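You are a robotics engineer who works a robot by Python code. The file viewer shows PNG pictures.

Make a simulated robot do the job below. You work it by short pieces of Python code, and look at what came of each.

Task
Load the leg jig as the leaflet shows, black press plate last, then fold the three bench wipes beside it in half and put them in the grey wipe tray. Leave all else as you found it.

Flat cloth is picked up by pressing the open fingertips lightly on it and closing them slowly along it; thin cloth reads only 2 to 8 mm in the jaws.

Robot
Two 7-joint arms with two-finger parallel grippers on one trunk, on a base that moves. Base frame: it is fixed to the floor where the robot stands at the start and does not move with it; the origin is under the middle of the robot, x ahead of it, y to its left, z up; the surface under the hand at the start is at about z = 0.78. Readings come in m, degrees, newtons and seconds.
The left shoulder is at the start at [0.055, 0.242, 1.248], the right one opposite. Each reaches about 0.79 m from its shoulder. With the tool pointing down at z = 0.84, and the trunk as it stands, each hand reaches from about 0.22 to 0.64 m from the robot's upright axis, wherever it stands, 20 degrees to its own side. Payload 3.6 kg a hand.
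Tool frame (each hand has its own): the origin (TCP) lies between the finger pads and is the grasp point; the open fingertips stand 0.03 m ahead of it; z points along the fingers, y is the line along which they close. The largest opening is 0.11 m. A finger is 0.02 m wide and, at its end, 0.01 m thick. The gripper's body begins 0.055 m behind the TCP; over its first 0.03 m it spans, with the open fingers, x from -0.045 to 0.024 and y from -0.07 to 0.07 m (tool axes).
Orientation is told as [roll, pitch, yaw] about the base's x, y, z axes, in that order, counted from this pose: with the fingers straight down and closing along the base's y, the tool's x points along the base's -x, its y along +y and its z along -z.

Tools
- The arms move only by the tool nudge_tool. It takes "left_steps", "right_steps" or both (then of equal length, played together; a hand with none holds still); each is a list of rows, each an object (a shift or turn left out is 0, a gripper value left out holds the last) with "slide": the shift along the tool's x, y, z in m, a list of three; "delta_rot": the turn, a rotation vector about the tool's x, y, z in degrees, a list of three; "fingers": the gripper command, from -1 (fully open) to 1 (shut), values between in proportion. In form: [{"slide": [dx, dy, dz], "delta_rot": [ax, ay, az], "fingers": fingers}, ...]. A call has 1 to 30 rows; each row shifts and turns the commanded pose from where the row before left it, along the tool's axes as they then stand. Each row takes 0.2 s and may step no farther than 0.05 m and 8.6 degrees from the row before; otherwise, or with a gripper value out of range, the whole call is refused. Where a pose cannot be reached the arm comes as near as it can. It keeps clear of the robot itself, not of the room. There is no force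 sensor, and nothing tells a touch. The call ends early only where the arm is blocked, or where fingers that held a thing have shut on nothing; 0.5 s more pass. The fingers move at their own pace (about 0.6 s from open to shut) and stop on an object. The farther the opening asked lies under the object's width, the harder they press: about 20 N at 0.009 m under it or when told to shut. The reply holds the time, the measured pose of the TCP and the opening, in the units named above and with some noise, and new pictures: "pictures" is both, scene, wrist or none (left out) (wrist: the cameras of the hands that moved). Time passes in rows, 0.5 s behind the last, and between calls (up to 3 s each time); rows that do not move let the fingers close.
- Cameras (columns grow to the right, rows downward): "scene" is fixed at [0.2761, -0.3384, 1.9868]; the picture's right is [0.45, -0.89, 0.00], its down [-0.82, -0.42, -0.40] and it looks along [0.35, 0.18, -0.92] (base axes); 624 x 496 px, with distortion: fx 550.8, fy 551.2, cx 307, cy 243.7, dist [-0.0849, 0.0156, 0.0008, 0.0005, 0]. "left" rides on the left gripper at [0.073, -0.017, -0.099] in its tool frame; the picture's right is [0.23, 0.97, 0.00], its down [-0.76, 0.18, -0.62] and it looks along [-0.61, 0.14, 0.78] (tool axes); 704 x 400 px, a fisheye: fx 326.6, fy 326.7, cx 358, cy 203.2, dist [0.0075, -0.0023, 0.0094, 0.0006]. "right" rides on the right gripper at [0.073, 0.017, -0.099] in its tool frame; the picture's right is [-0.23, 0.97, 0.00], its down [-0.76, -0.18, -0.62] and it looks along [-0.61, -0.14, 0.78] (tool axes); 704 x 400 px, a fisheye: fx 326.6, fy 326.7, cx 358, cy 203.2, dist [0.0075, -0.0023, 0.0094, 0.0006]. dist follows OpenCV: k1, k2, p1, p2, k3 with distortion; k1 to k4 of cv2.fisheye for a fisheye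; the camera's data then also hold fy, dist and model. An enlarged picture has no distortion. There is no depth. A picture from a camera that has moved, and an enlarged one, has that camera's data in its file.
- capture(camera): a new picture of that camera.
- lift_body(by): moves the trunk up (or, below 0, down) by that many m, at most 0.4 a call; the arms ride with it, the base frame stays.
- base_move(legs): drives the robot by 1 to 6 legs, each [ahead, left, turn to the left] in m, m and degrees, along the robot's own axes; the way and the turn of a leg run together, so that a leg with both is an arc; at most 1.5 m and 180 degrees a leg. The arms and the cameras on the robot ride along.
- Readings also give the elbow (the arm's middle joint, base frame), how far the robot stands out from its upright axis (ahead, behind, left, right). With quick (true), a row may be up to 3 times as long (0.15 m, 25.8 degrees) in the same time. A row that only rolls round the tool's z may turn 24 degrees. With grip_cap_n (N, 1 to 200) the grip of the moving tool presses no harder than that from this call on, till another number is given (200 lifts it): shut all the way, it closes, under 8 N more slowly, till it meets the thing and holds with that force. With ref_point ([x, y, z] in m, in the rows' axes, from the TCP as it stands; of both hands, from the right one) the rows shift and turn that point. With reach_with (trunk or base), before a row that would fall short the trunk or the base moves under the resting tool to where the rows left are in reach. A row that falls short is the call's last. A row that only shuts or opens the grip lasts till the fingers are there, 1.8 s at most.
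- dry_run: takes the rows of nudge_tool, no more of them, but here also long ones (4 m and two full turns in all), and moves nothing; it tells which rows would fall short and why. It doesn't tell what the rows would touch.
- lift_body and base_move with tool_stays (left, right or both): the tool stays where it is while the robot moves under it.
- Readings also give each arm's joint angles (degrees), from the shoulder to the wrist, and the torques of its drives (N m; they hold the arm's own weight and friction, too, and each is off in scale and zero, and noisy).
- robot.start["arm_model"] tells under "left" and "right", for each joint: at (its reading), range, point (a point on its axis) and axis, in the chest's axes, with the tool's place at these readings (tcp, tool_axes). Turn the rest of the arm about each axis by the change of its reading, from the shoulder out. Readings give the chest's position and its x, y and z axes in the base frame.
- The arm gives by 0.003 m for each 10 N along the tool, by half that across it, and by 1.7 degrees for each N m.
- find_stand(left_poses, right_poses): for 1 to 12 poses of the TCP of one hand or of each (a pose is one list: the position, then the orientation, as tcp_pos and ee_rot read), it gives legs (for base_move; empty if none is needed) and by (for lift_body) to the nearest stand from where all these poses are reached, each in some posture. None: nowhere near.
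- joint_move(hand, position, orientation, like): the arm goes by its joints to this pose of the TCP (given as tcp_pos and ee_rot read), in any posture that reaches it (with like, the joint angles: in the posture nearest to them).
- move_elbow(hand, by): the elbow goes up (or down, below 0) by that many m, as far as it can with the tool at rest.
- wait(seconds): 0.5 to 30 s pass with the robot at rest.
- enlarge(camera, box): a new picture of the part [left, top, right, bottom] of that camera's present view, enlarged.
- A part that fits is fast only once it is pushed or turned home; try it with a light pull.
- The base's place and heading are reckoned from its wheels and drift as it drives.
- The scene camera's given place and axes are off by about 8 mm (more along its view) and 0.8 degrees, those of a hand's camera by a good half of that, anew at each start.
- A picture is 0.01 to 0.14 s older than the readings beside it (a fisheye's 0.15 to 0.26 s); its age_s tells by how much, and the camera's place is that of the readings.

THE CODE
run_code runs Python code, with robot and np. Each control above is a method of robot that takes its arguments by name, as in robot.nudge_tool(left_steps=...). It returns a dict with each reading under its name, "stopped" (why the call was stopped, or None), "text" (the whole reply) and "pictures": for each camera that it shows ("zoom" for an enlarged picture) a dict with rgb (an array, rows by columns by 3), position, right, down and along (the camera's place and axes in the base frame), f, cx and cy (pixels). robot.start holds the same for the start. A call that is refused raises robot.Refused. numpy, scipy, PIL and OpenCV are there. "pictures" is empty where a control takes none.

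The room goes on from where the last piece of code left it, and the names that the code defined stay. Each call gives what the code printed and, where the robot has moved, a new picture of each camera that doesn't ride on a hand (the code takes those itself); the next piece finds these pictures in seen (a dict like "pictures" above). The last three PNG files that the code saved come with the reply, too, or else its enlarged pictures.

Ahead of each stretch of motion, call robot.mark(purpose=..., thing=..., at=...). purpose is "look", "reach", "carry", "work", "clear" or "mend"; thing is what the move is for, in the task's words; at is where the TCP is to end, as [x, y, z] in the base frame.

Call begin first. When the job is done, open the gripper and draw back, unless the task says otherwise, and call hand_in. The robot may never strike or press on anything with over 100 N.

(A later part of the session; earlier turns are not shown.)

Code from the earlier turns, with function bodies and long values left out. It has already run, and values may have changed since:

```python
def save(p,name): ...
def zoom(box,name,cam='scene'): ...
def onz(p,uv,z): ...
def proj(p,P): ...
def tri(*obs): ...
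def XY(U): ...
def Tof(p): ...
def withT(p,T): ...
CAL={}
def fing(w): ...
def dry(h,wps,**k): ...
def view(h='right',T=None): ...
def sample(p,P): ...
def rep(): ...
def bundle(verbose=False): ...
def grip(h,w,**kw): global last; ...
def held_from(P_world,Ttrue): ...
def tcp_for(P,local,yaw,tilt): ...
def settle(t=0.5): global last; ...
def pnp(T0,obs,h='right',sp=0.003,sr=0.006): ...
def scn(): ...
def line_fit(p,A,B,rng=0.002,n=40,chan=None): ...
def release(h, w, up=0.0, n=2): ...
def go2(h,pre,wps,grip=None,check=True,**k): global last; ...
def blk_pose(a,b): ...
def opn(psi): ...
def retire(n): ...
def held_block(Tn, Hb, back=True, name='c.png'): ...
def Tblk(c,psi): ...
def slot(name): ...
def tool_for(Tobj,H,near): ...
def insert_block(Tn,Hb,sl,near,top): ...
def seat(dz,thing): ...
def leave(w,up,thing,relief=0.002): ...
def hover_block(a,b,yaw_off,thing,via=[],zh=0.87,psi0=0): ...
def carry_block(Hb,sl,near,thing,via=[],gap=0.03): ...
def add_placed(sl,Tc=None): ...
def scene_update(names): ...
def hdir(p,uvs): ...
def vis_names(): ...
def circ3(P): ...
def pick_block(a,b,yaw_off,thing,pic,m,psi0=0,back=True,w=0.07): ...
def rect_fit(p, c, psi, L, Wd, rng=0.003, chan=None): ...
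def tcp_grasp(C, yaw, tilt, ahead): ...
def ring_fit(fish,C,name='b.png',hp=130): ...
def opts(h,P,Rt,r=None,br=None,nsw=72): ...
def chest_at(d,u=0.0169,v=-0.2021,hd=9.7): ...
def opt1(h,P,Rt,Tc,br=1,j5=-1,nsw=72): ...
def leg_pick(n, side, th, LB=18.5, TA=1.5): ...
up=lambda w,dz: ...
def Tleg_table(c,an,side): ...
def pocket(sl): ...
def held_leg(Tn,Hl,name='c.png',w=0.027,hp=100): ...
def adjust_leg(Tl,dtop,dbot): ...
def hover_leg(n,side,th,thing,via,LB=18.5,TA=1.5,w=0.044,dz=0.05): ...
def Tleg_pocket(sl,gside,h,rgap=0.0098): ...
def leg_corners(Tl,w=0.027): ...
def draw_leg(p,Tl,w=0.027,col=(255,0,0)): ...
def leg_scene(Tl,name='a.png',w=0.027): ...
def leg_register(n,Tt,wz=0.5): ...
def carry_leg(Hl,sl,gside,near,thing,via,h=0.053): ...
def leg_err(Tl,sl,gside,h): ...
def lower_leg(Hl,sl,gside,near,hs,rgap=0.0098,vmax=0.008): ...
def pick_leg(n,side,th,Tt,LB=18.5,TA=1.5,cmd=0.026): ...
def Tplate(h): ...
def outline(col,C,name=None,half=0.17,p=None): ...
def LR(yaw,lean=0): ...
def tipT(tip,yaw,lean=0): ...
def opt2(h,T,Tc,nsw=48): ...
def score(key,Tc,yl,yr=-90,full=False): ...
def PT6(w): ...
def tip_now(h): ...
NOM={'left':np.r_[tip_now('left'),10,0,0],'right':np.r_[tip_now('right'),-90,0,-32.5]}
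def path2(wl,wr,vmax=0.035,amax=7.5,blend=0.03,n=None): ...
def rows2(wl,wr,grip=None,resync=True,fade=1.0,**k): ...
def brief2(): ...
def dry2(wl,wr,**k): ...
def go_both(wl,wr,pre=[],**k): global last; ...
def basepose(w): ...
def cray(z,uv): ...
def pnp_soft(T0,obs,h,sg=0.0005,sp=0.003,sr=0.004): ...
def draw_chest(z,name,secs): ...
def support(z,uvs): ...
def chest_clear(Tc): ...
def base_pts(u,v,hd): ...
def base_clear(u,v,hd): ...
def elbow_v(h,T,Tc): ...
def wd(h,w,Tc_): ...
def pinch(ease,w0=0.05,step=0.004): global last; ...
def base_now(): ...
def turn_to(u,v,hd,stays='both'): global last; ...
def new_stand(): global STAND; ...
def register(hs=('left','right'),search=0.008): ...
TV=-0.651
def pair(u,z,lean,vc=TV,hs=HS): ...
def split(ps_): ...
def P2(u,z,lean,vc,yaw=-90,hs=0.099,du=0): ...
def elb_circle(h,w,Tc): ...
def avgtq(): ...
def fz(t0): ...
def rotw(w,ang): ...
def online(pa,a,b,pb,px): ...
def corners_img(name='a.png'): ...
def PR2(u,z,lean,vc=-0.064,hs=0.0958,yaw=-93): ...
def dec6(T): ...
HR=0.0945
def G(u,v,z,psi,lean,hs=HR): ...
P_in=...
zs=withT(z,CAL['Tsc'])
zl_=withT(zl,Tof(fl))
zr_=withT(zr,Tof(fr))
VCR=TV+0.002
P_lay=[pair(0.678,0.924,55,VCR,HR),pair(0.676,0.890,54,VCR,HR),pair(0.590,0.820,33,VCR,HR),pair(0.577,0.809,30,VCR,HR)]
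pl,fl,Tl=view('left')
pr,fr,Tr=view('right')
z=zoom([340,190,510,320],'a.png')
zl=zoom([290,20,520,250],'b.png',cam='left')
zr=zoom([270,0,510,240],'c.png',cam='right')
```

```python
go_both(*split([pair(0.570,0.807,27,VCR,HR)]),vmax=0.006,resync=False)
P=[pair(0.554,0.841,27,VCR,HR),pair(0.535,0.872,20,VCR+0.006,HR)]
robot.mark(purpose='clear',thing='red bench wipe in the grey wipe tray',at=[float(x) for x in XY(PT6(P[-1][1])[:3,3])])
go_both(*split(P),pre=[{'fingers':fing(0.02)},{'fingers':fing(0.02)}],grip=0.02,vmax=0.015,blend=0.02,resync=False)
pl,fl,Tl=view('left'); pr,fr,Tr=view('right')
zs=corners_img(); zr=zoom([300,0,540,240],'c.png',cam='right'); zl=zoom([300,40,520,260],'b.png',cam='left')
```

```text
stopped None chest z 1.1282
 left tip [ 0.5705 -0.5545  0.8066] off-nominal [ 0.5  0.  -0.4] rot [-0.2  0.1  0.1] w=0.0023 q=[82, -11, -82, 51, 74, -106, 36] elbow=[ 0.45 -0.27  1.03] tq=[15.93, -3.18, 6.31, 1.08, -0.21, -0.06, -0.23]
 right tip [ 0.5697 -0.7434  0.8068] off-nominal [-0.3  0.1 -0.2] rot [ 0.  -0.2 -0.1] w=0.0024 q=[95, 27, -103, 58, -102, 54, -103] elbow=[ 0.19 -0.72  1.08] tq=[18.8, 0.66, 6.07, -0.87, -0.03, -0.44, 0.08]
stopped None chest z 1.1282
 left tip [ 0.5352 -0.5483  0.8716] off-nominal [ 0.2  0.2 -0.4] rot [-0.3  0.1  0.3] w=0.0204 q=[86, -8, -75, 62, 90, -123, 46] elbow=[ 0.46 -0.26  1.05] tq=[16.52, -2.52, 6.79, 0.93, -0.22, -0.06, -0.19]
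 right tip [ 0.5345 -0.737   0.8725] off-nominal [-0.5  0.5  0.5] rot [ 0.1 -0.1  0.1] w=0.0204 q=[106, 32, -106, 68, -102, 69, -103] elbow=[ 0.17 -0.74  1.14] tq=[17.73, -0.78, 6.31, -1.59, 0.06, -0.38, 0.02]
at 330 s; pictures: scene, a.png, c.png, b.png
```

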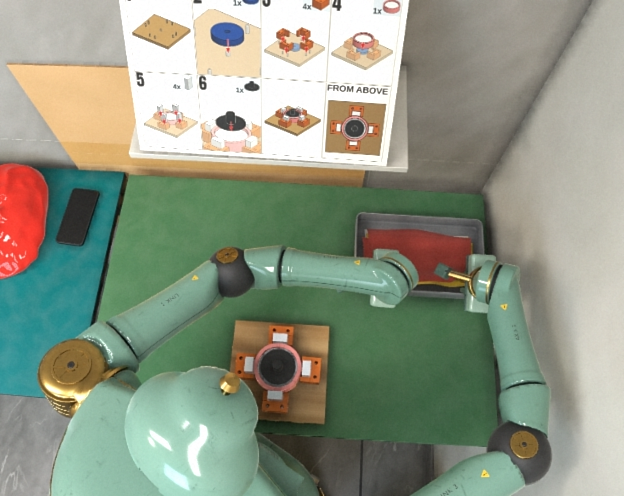

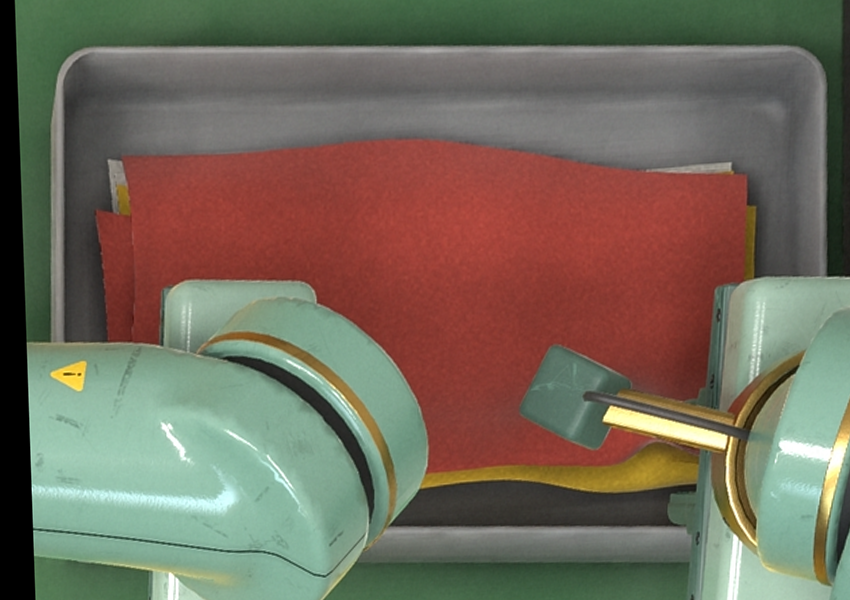

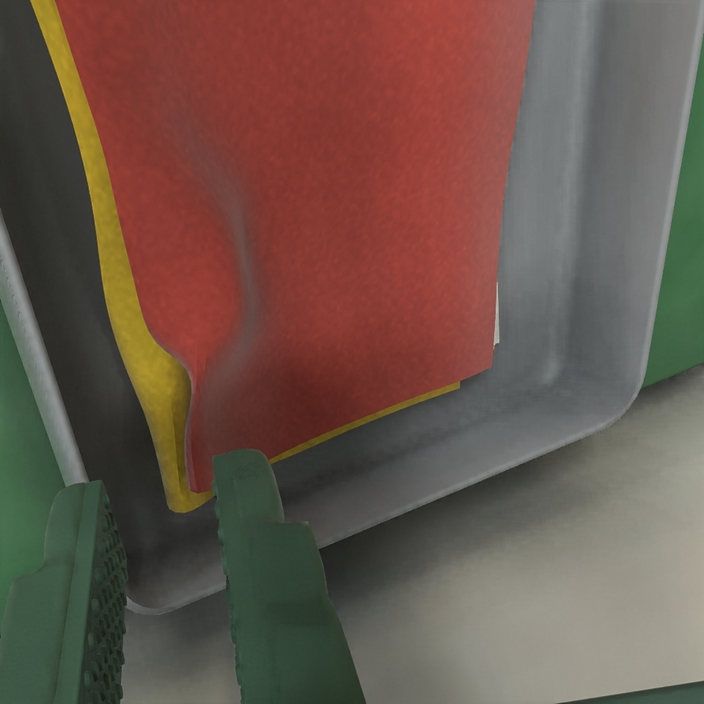

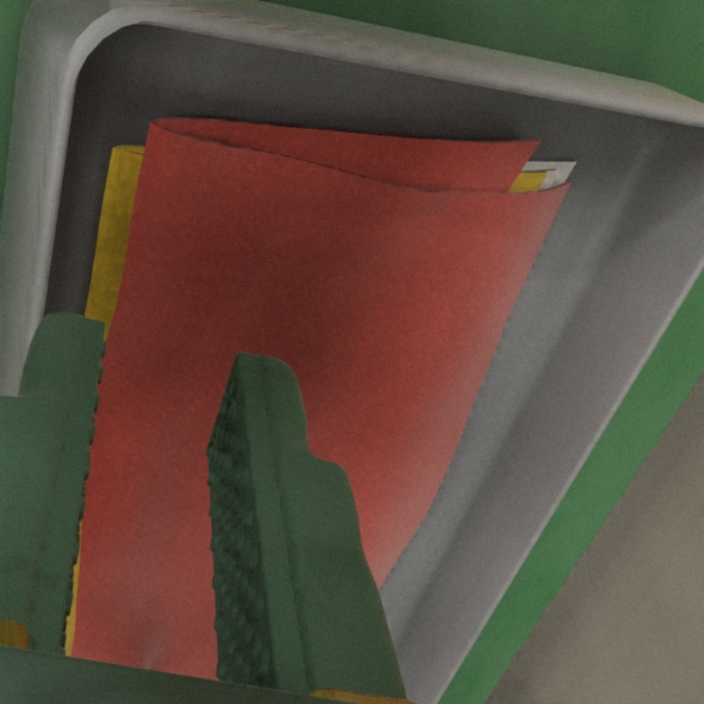

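```python
zl_=withT(zl,Tof(fl)); zr_=withT(zr,Tof(fr))
def spx(x,y): return proj(zs,np.array([0.62+0.17-(y+100+0.5)*0.0004,-0.651+0.17-(x+0.5)*0.0004,0.788]))[0]
print('L top',tri((zs,spx(123,156)),(zl_,[571,182])),'\nL bottom',tri((zs,spx(96,210)),(zl_,[540,141])),'\nL fold',onz(zl_,[151,123],0.792))
print('R top',tri((zs,spx(747,174)),(zr_,[491,366])),'R fold',[np.round(onz(zr_,[194,491],zz),4) for zz in (0.795,0.805,0.815)])
Tc=chest_at(0.12,*base_now()); WR=tuple(NOM['right'])
for w in [(0.622,-0.552,0.804,-90,35,0),(0.63,-0.552,0.804,-90,37,0),(0.595,-0.547,0.804,-90,35,0)]: print(wd('left',w,Tc))
dry2([(0.60,-0.552,0.85,-90,33,0),(0.624,-0.552,0.81,-90,35,0),(0.624,-0.552,0.803,-90,35,0),(0.596,-0.548,0.803,-90,35,0)],[WR]*4,vmax=0.015,blend=0.01)
```

```text
L top (array([ 0.6889, -0.5302,  0.7851]), array([0.0005, 0.0005])) 
L bottom (array([ 0.6635, -0.5188,  0.7934]), array([0.0003, 0.0003])) 
L fold [ 0.5556 -0.5279  0.792 ]
R top (array([ 0.6778, -0.7791,  0.7924]), array([0.0005, 0.0005])) R fold [array([ 0.563 , -0.7807,  0.795 ]), array([ 0.5602, -0.7748,  0.805 ]), array([ 0.5573, -0.769 ,  0.815 ])]
0.5829563527663839
0.5848601158846869
0.5671775756599775
13 every row is in reach
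at 330 s; pictures: scene
```

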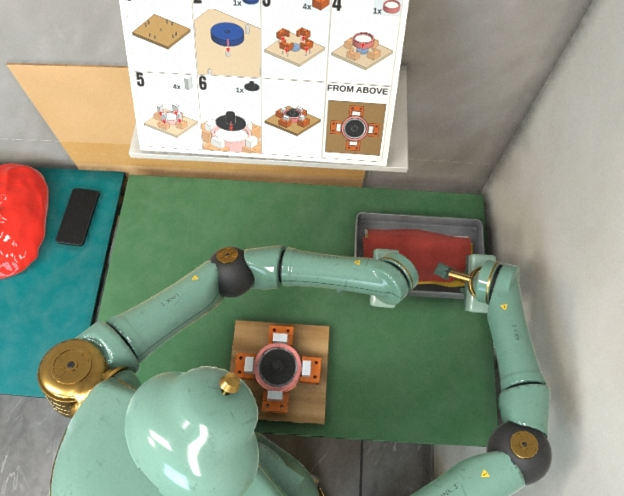

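```python
robot.mark(purpose='mend',thing='red bench wipe: slide its top layer back edge to edge',at=[float(x) for x in XY(PT6((0.602,-0.548,0.804,-90,35,0))[:3,3])])
go_both([(0.605,-0.553,0.85,-90,33,0),(0.630,-0.553,0.818,-90,35,0),(0.630,-0.553,0.810,-90,35,0)],[WR]*3,vmax=0.018,blend=0.02,resync=False)
t0=avgtq()
go_both([(0.630,-0.553,0.8035,-90,35,0)],[WR],vmax=0.003,resync=False); print(fz(t0))
zl=zoom([300,20,520,240],'b.png',cam='left')
```

```text
stopped None chest z 1.1282
 left tip [ 0.6309 -0.5524  0.8095] off-nominal [ 0.9  0.6 -0.5] rot [-0.3  0.2 -0.2] w=0.0204 q=[83, -12, -84, 41, 64, -96, 28] elbow=[ 0.44 -0.28  1.03] tq=[17.38, -2.52, 5.25, 1.36, -0.45, -0.1, -0.2]
 right tip [ 0.5351 -0.7367  0.8719] off-nominal [ 0.1  0.8 -0.1] rot [0.1 0.  0.1] w=0.0204 q=[106, 32, -106, 68, -102, 69, -103] elbow=[ 0.18 -0.73  1.14] tq=[18.33, -0.18, 6.43, -1.45, -0.02, -0.37, 0.06]
stopped None chest z 1.1283
 left tip [ 0.6306 -0.5525  0.8041] off-nominal [0.6 0.5 0.6] rot [-0.4  0.2 -0. ] w=0.0200 q=[83, -13, -84, 40, 63, -95, 27] elbow=[ 0.44 -0.28  1.03] tq=[15.4, -2.95, 4.75, 0.6, -0.22, 0.11, -0.16]
 right tip [ 0.5348 -0.7367  0.8723] off-nominal [-0.2  0.8  0.3] rot [ 0.1 -0.1  0.1] w=0.0204 q=[106, 32, -106, 68, -102, 69, -103] elbow=[ 0.18 -0.73  1.14] tq=[18.4, -0.79, 6.66, -1.66, 0.03, -0.36, 0.05]
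{'left': (2.3, [-1.4, -2.0, 3.6]), 'right': (-0.1, [0.1, 1.5, 1.0])}
at 333 s; pictures: scene, b.png
```

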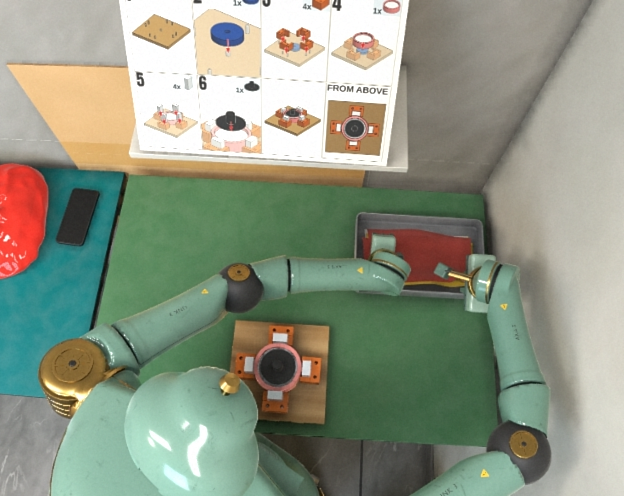

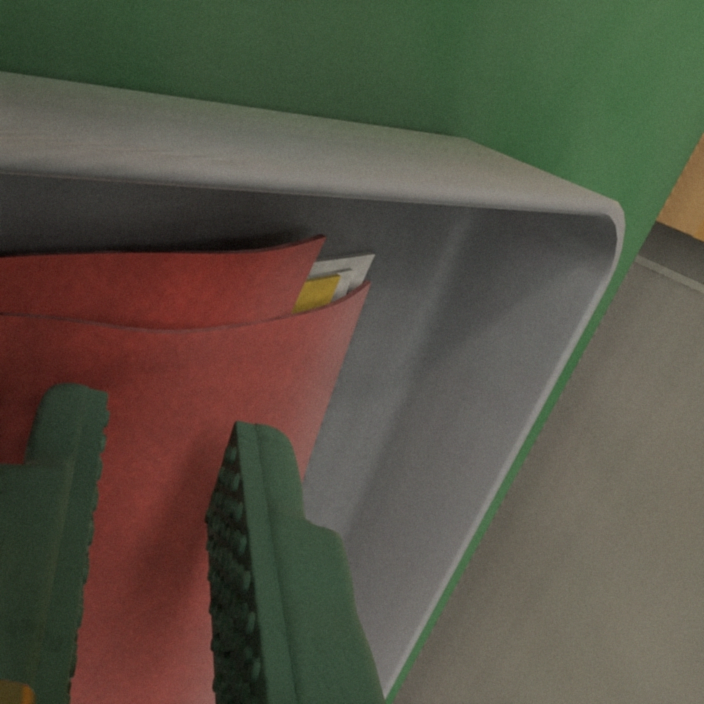

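```python
go_both([(0.608,-0.547,0.8035,-90,35,0)],[WR],vmax=0.004,resync=False); print(fz(t0))
zs=corners_img(); zl=zoom([280,20,520,260],'b.png',cam='left')
```

```text
stopped None chest z 1.1286
 left tip [ 0.6088 -0.5466  0.8041] off-nominal [0.8 0.4 0.6] rot [-0.5  0.  -0.2] w=0.0196 q=[82, -9, -86, 50, 66, -101, 35] elbow=[ 0.45 -0.27  1.02] tq=[14.32, -2.77, 5.67, 1.14, 0.15, 0.04, -0.2]
 right tip [ 0.535  -0.7366  0.872 ] off-nominal [ 0.   0.9 -0. ] rot [0.1 0.  0.1] w=0.0204 q=[106, 32, -106, 68, -102, 69, -103] elbow=[ 0.18 -0.73  1.14] tq=[18.68, -0.24, 6.88, -1.6, 0.0, -0.38, 0.07]
{'left': (2.7, [0.4, -3.7, 2.6]), 'right': (-0.9, [-0.0, 0.6, -0.4])}
at 335 s; pictures: scene, a.png, b.png
```

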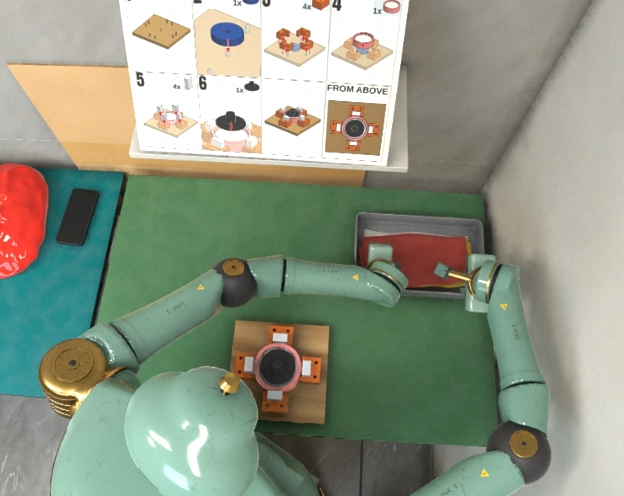

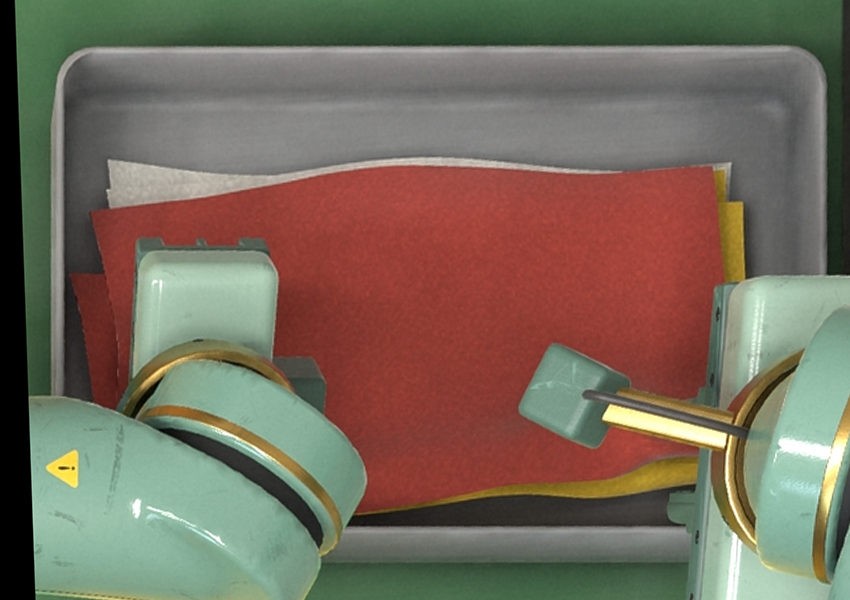

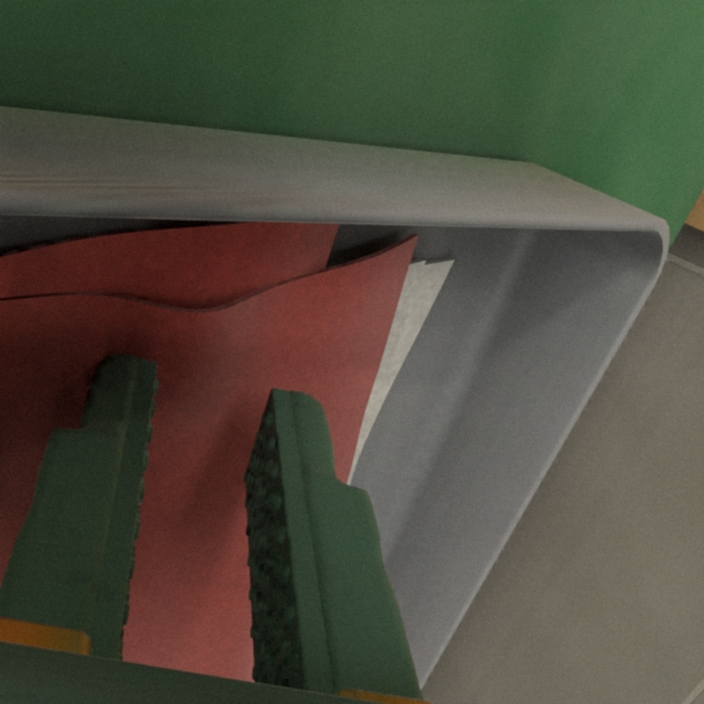

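```python
robot.mark(purpose='mend',thing='bench wipes: slide the pile back straight in the tray',at=[float(x) for x in XY(PT6((0.630,-0.555,0.804,-90,35,0))[:3,3])])
go_both([(0.630,-0.555,0.8035,-90,35,0)],[WR],vmax=0.004,resync=False); print(fz(t0))
zs=corners_img(); zl=zoom([240,20,480,260],'b.png',cam='left'); zr=zoom([300,0,540,240],'c.png',cam='right')
```

```text
stopped None chest z 1.1286
 left tip [ 0.6294 -0.554   0.804 ] off-nominal [-0.6  1.   0.5] rot [-0.3  0.1 -0.1] w=0.0202 q=[83, -13, -86, 39, 65, -94, 27] elbow=[ 0.44 -0.28  1.03] tq=[16.85, -2.29, 4.82, 0.47, -0.5, 0.12, -0.18]
 right tip [ 0.5349 -0.7366  0.8723] off-nominal [-0.1  0.9  0.3] rot [ 0.1 -0.1  0.1] w=0.0204 q=[106, 32, -106, 68, -102, 69, -103] elbow=[ 0.18 -0.73  1.14] tq=[18.2, -0.48, 6.56, -1.42, -0.05, -0.39, 0.08]
{'left': (1.7, [-2.2, 0.4, 3.6]), 'right': (0.2, [0.2, 0.6, 0.6])}
at 337 s; pictures: scene, a.png, b.png, c.png
```

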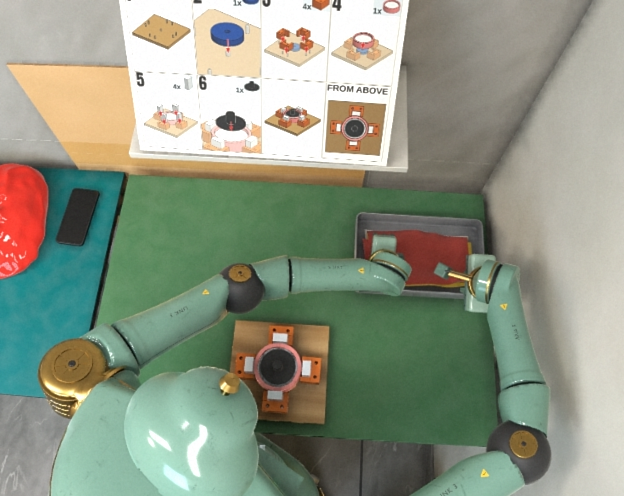

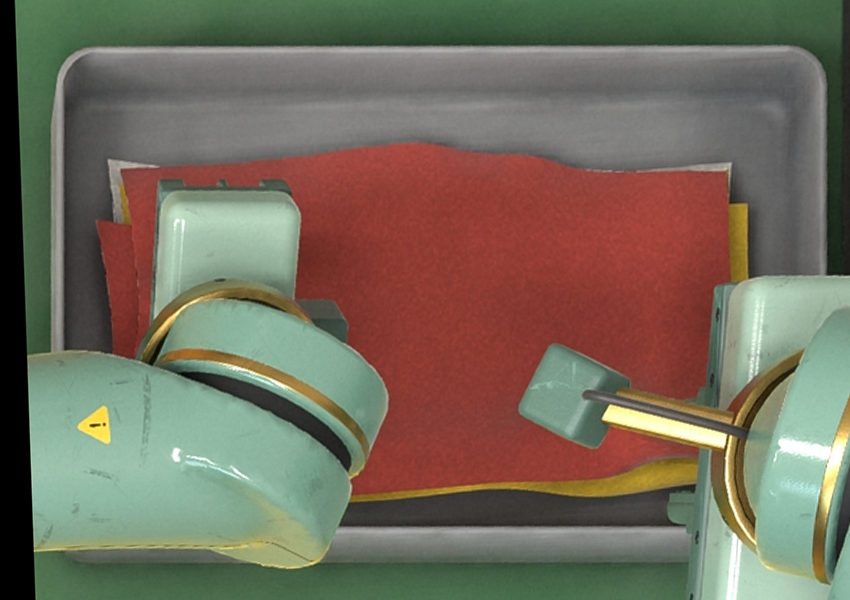

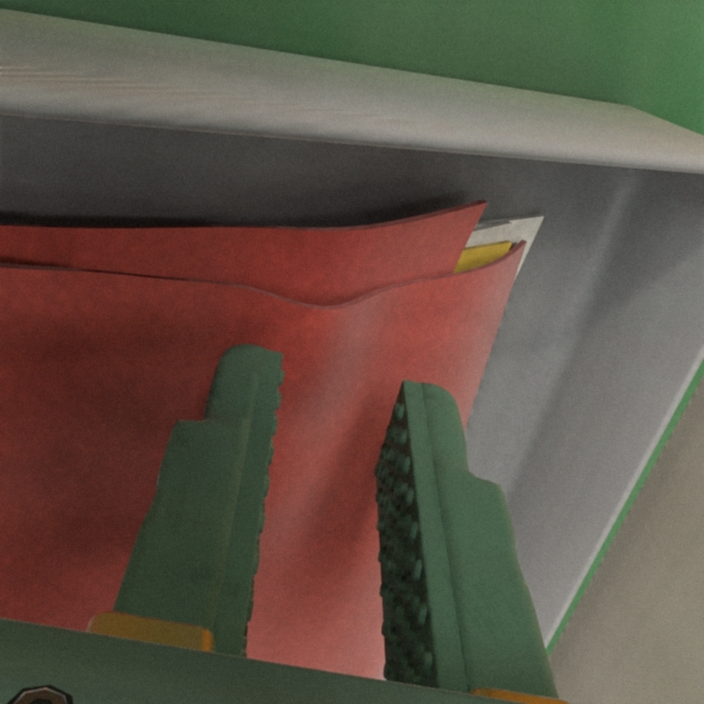

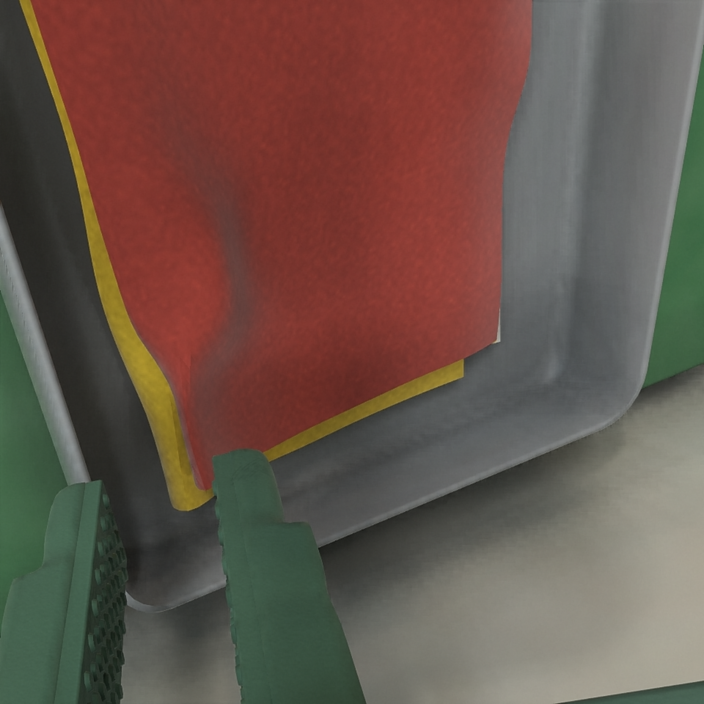

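```python
wl=[(0.628,-0.555,0.825,-90,35,0),(0.575,-0.545,0.885,-90,26,0),(0.42,-0.495,0.94,-90,5,0)]
wr=[(0.53,-0.735,0.878,-90,20,0),(0.505,-0.725,0.897,-90,17,0),(0.42,-0.685,0.94,-90,5,0)]
robot.mark(purpose='clear',thing='bench wipes in the grey wipe tray',at=[float(x) for x in XY(PT6(wl[-1])[:3,3])])
go_both(wl,wr,grip=lambda h,s:0.11 if s>0.5 else None,vmax=0.025,blend=0.03,resync=False)
pl,fl,Tl=view('left'); pr,fr,Tr=view('right')
zs=corners_img(); zj=zoom([220,305,345,430],'b.png'); save(pl,'l.png')
```

```text
stopped None chest z 1.1281
 left tip [ 0.4192 -0.4943  0.9392] off-nominal [-0.8  0.7 -0.8] rot [-0.4  0.2  0.3] w=0.1100 q=[95, 0, -77, 88, 128, -134, 74] elbow=[ 0.5  -0.23  1.1 ] tq=[15.55, -1.28, 8.07, -0.47, 0.09, 0.1, -0.21]
 right tip [ 0.4203 -0.6844  0.9402] off-nominal [0.3 0.6 0.2] rot [-0.1  0.4  0.1] w=0.1100 q=[123, 40, -114, 94, -102, 89, -97] elbow=[ 0.12 -0.75  1.2 ] tq=[15.48, -1.43, 7.14, -2.49, 0.04, -0.08, 0.1]
at 340 s; pictures: scene, a.png, b.png, l.png
```

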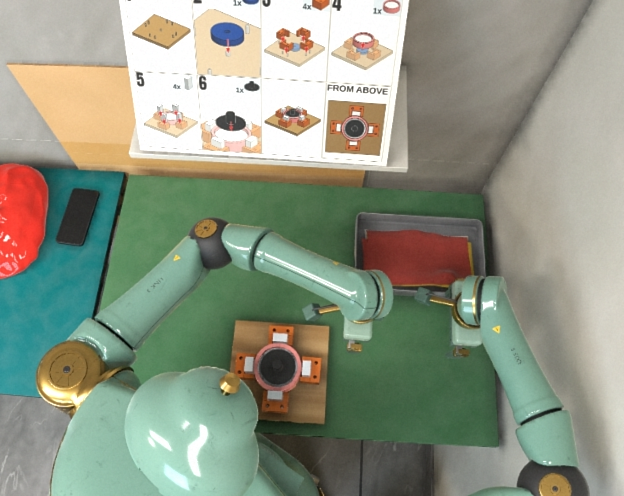

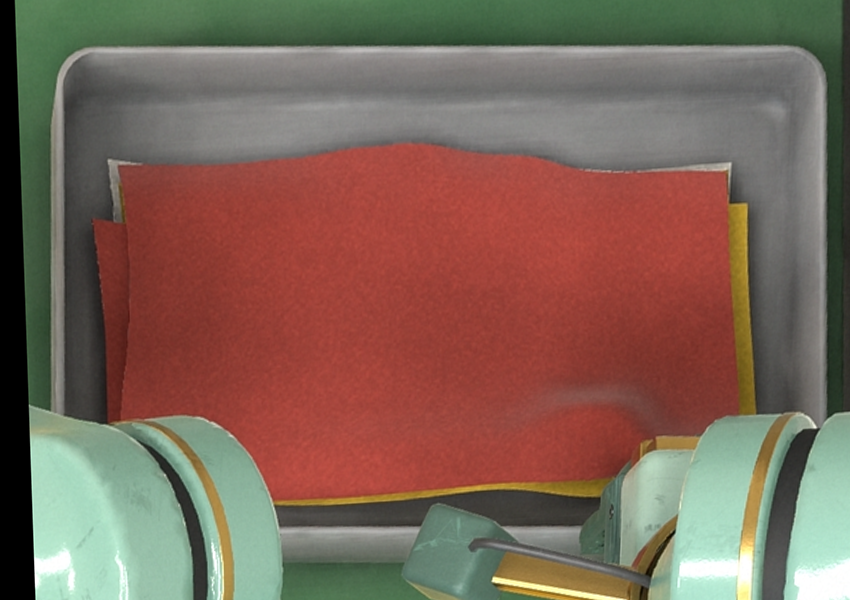

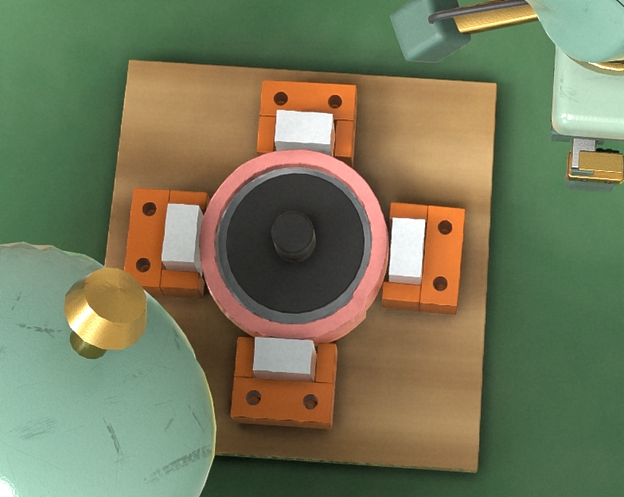

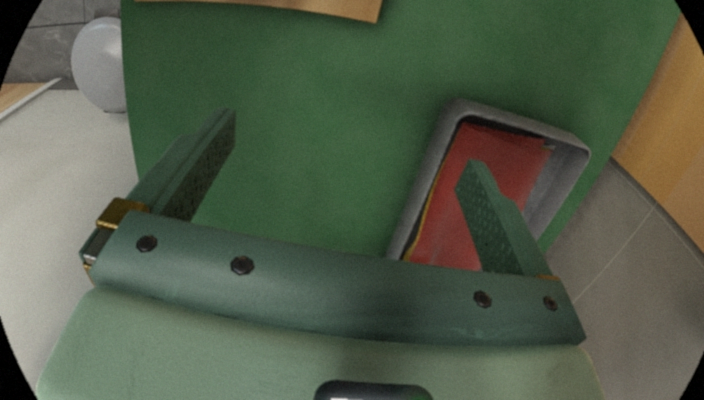

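```python
zl=zoom([410,90,600,280],'a.png',cam='left'); zr=zoom([430,0,660,230],'b.png',cam='right'); z=zoom([115,0,415,170],'c.png')
```

```text
at 340 s; pictures: a.png, b.png, c.png
```

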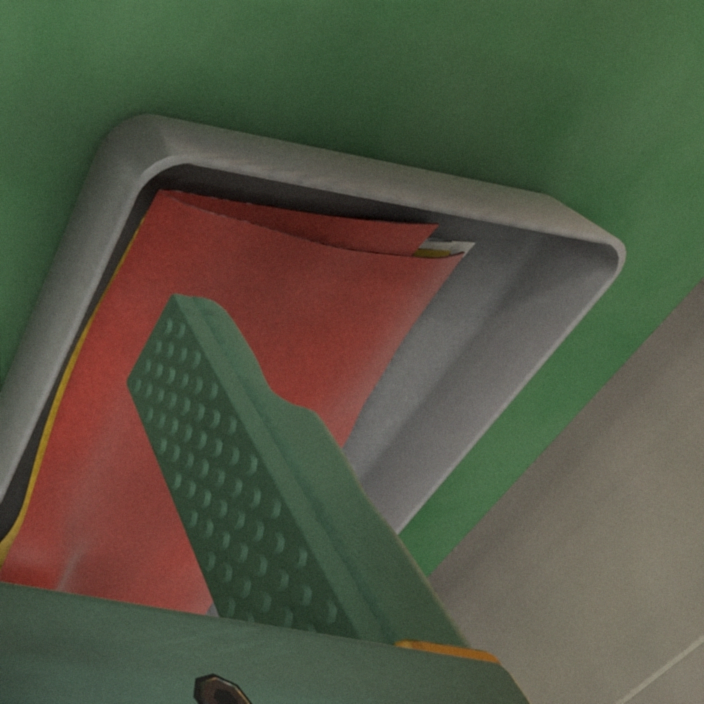

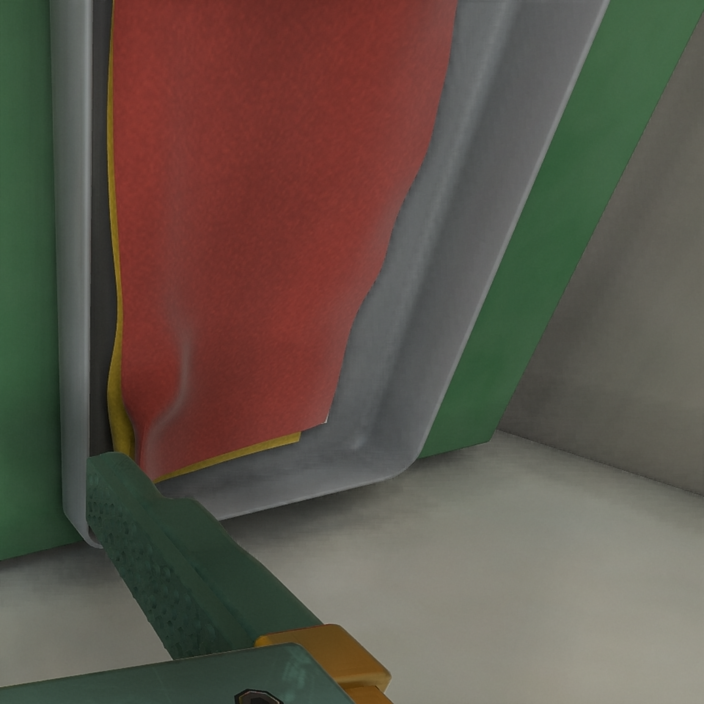

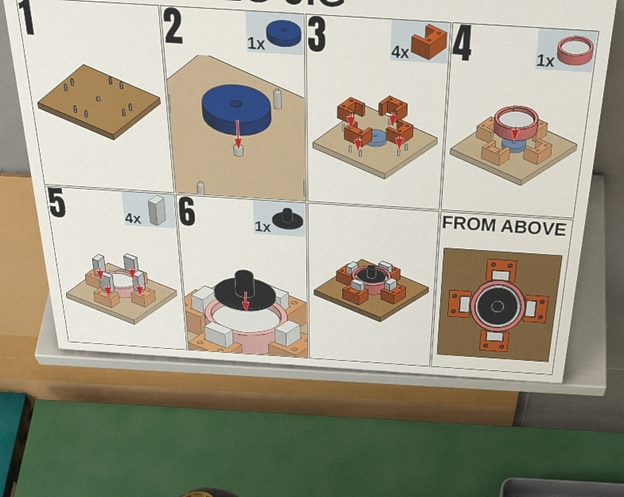

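Request:
hand_in()

```text
Handed in.
```

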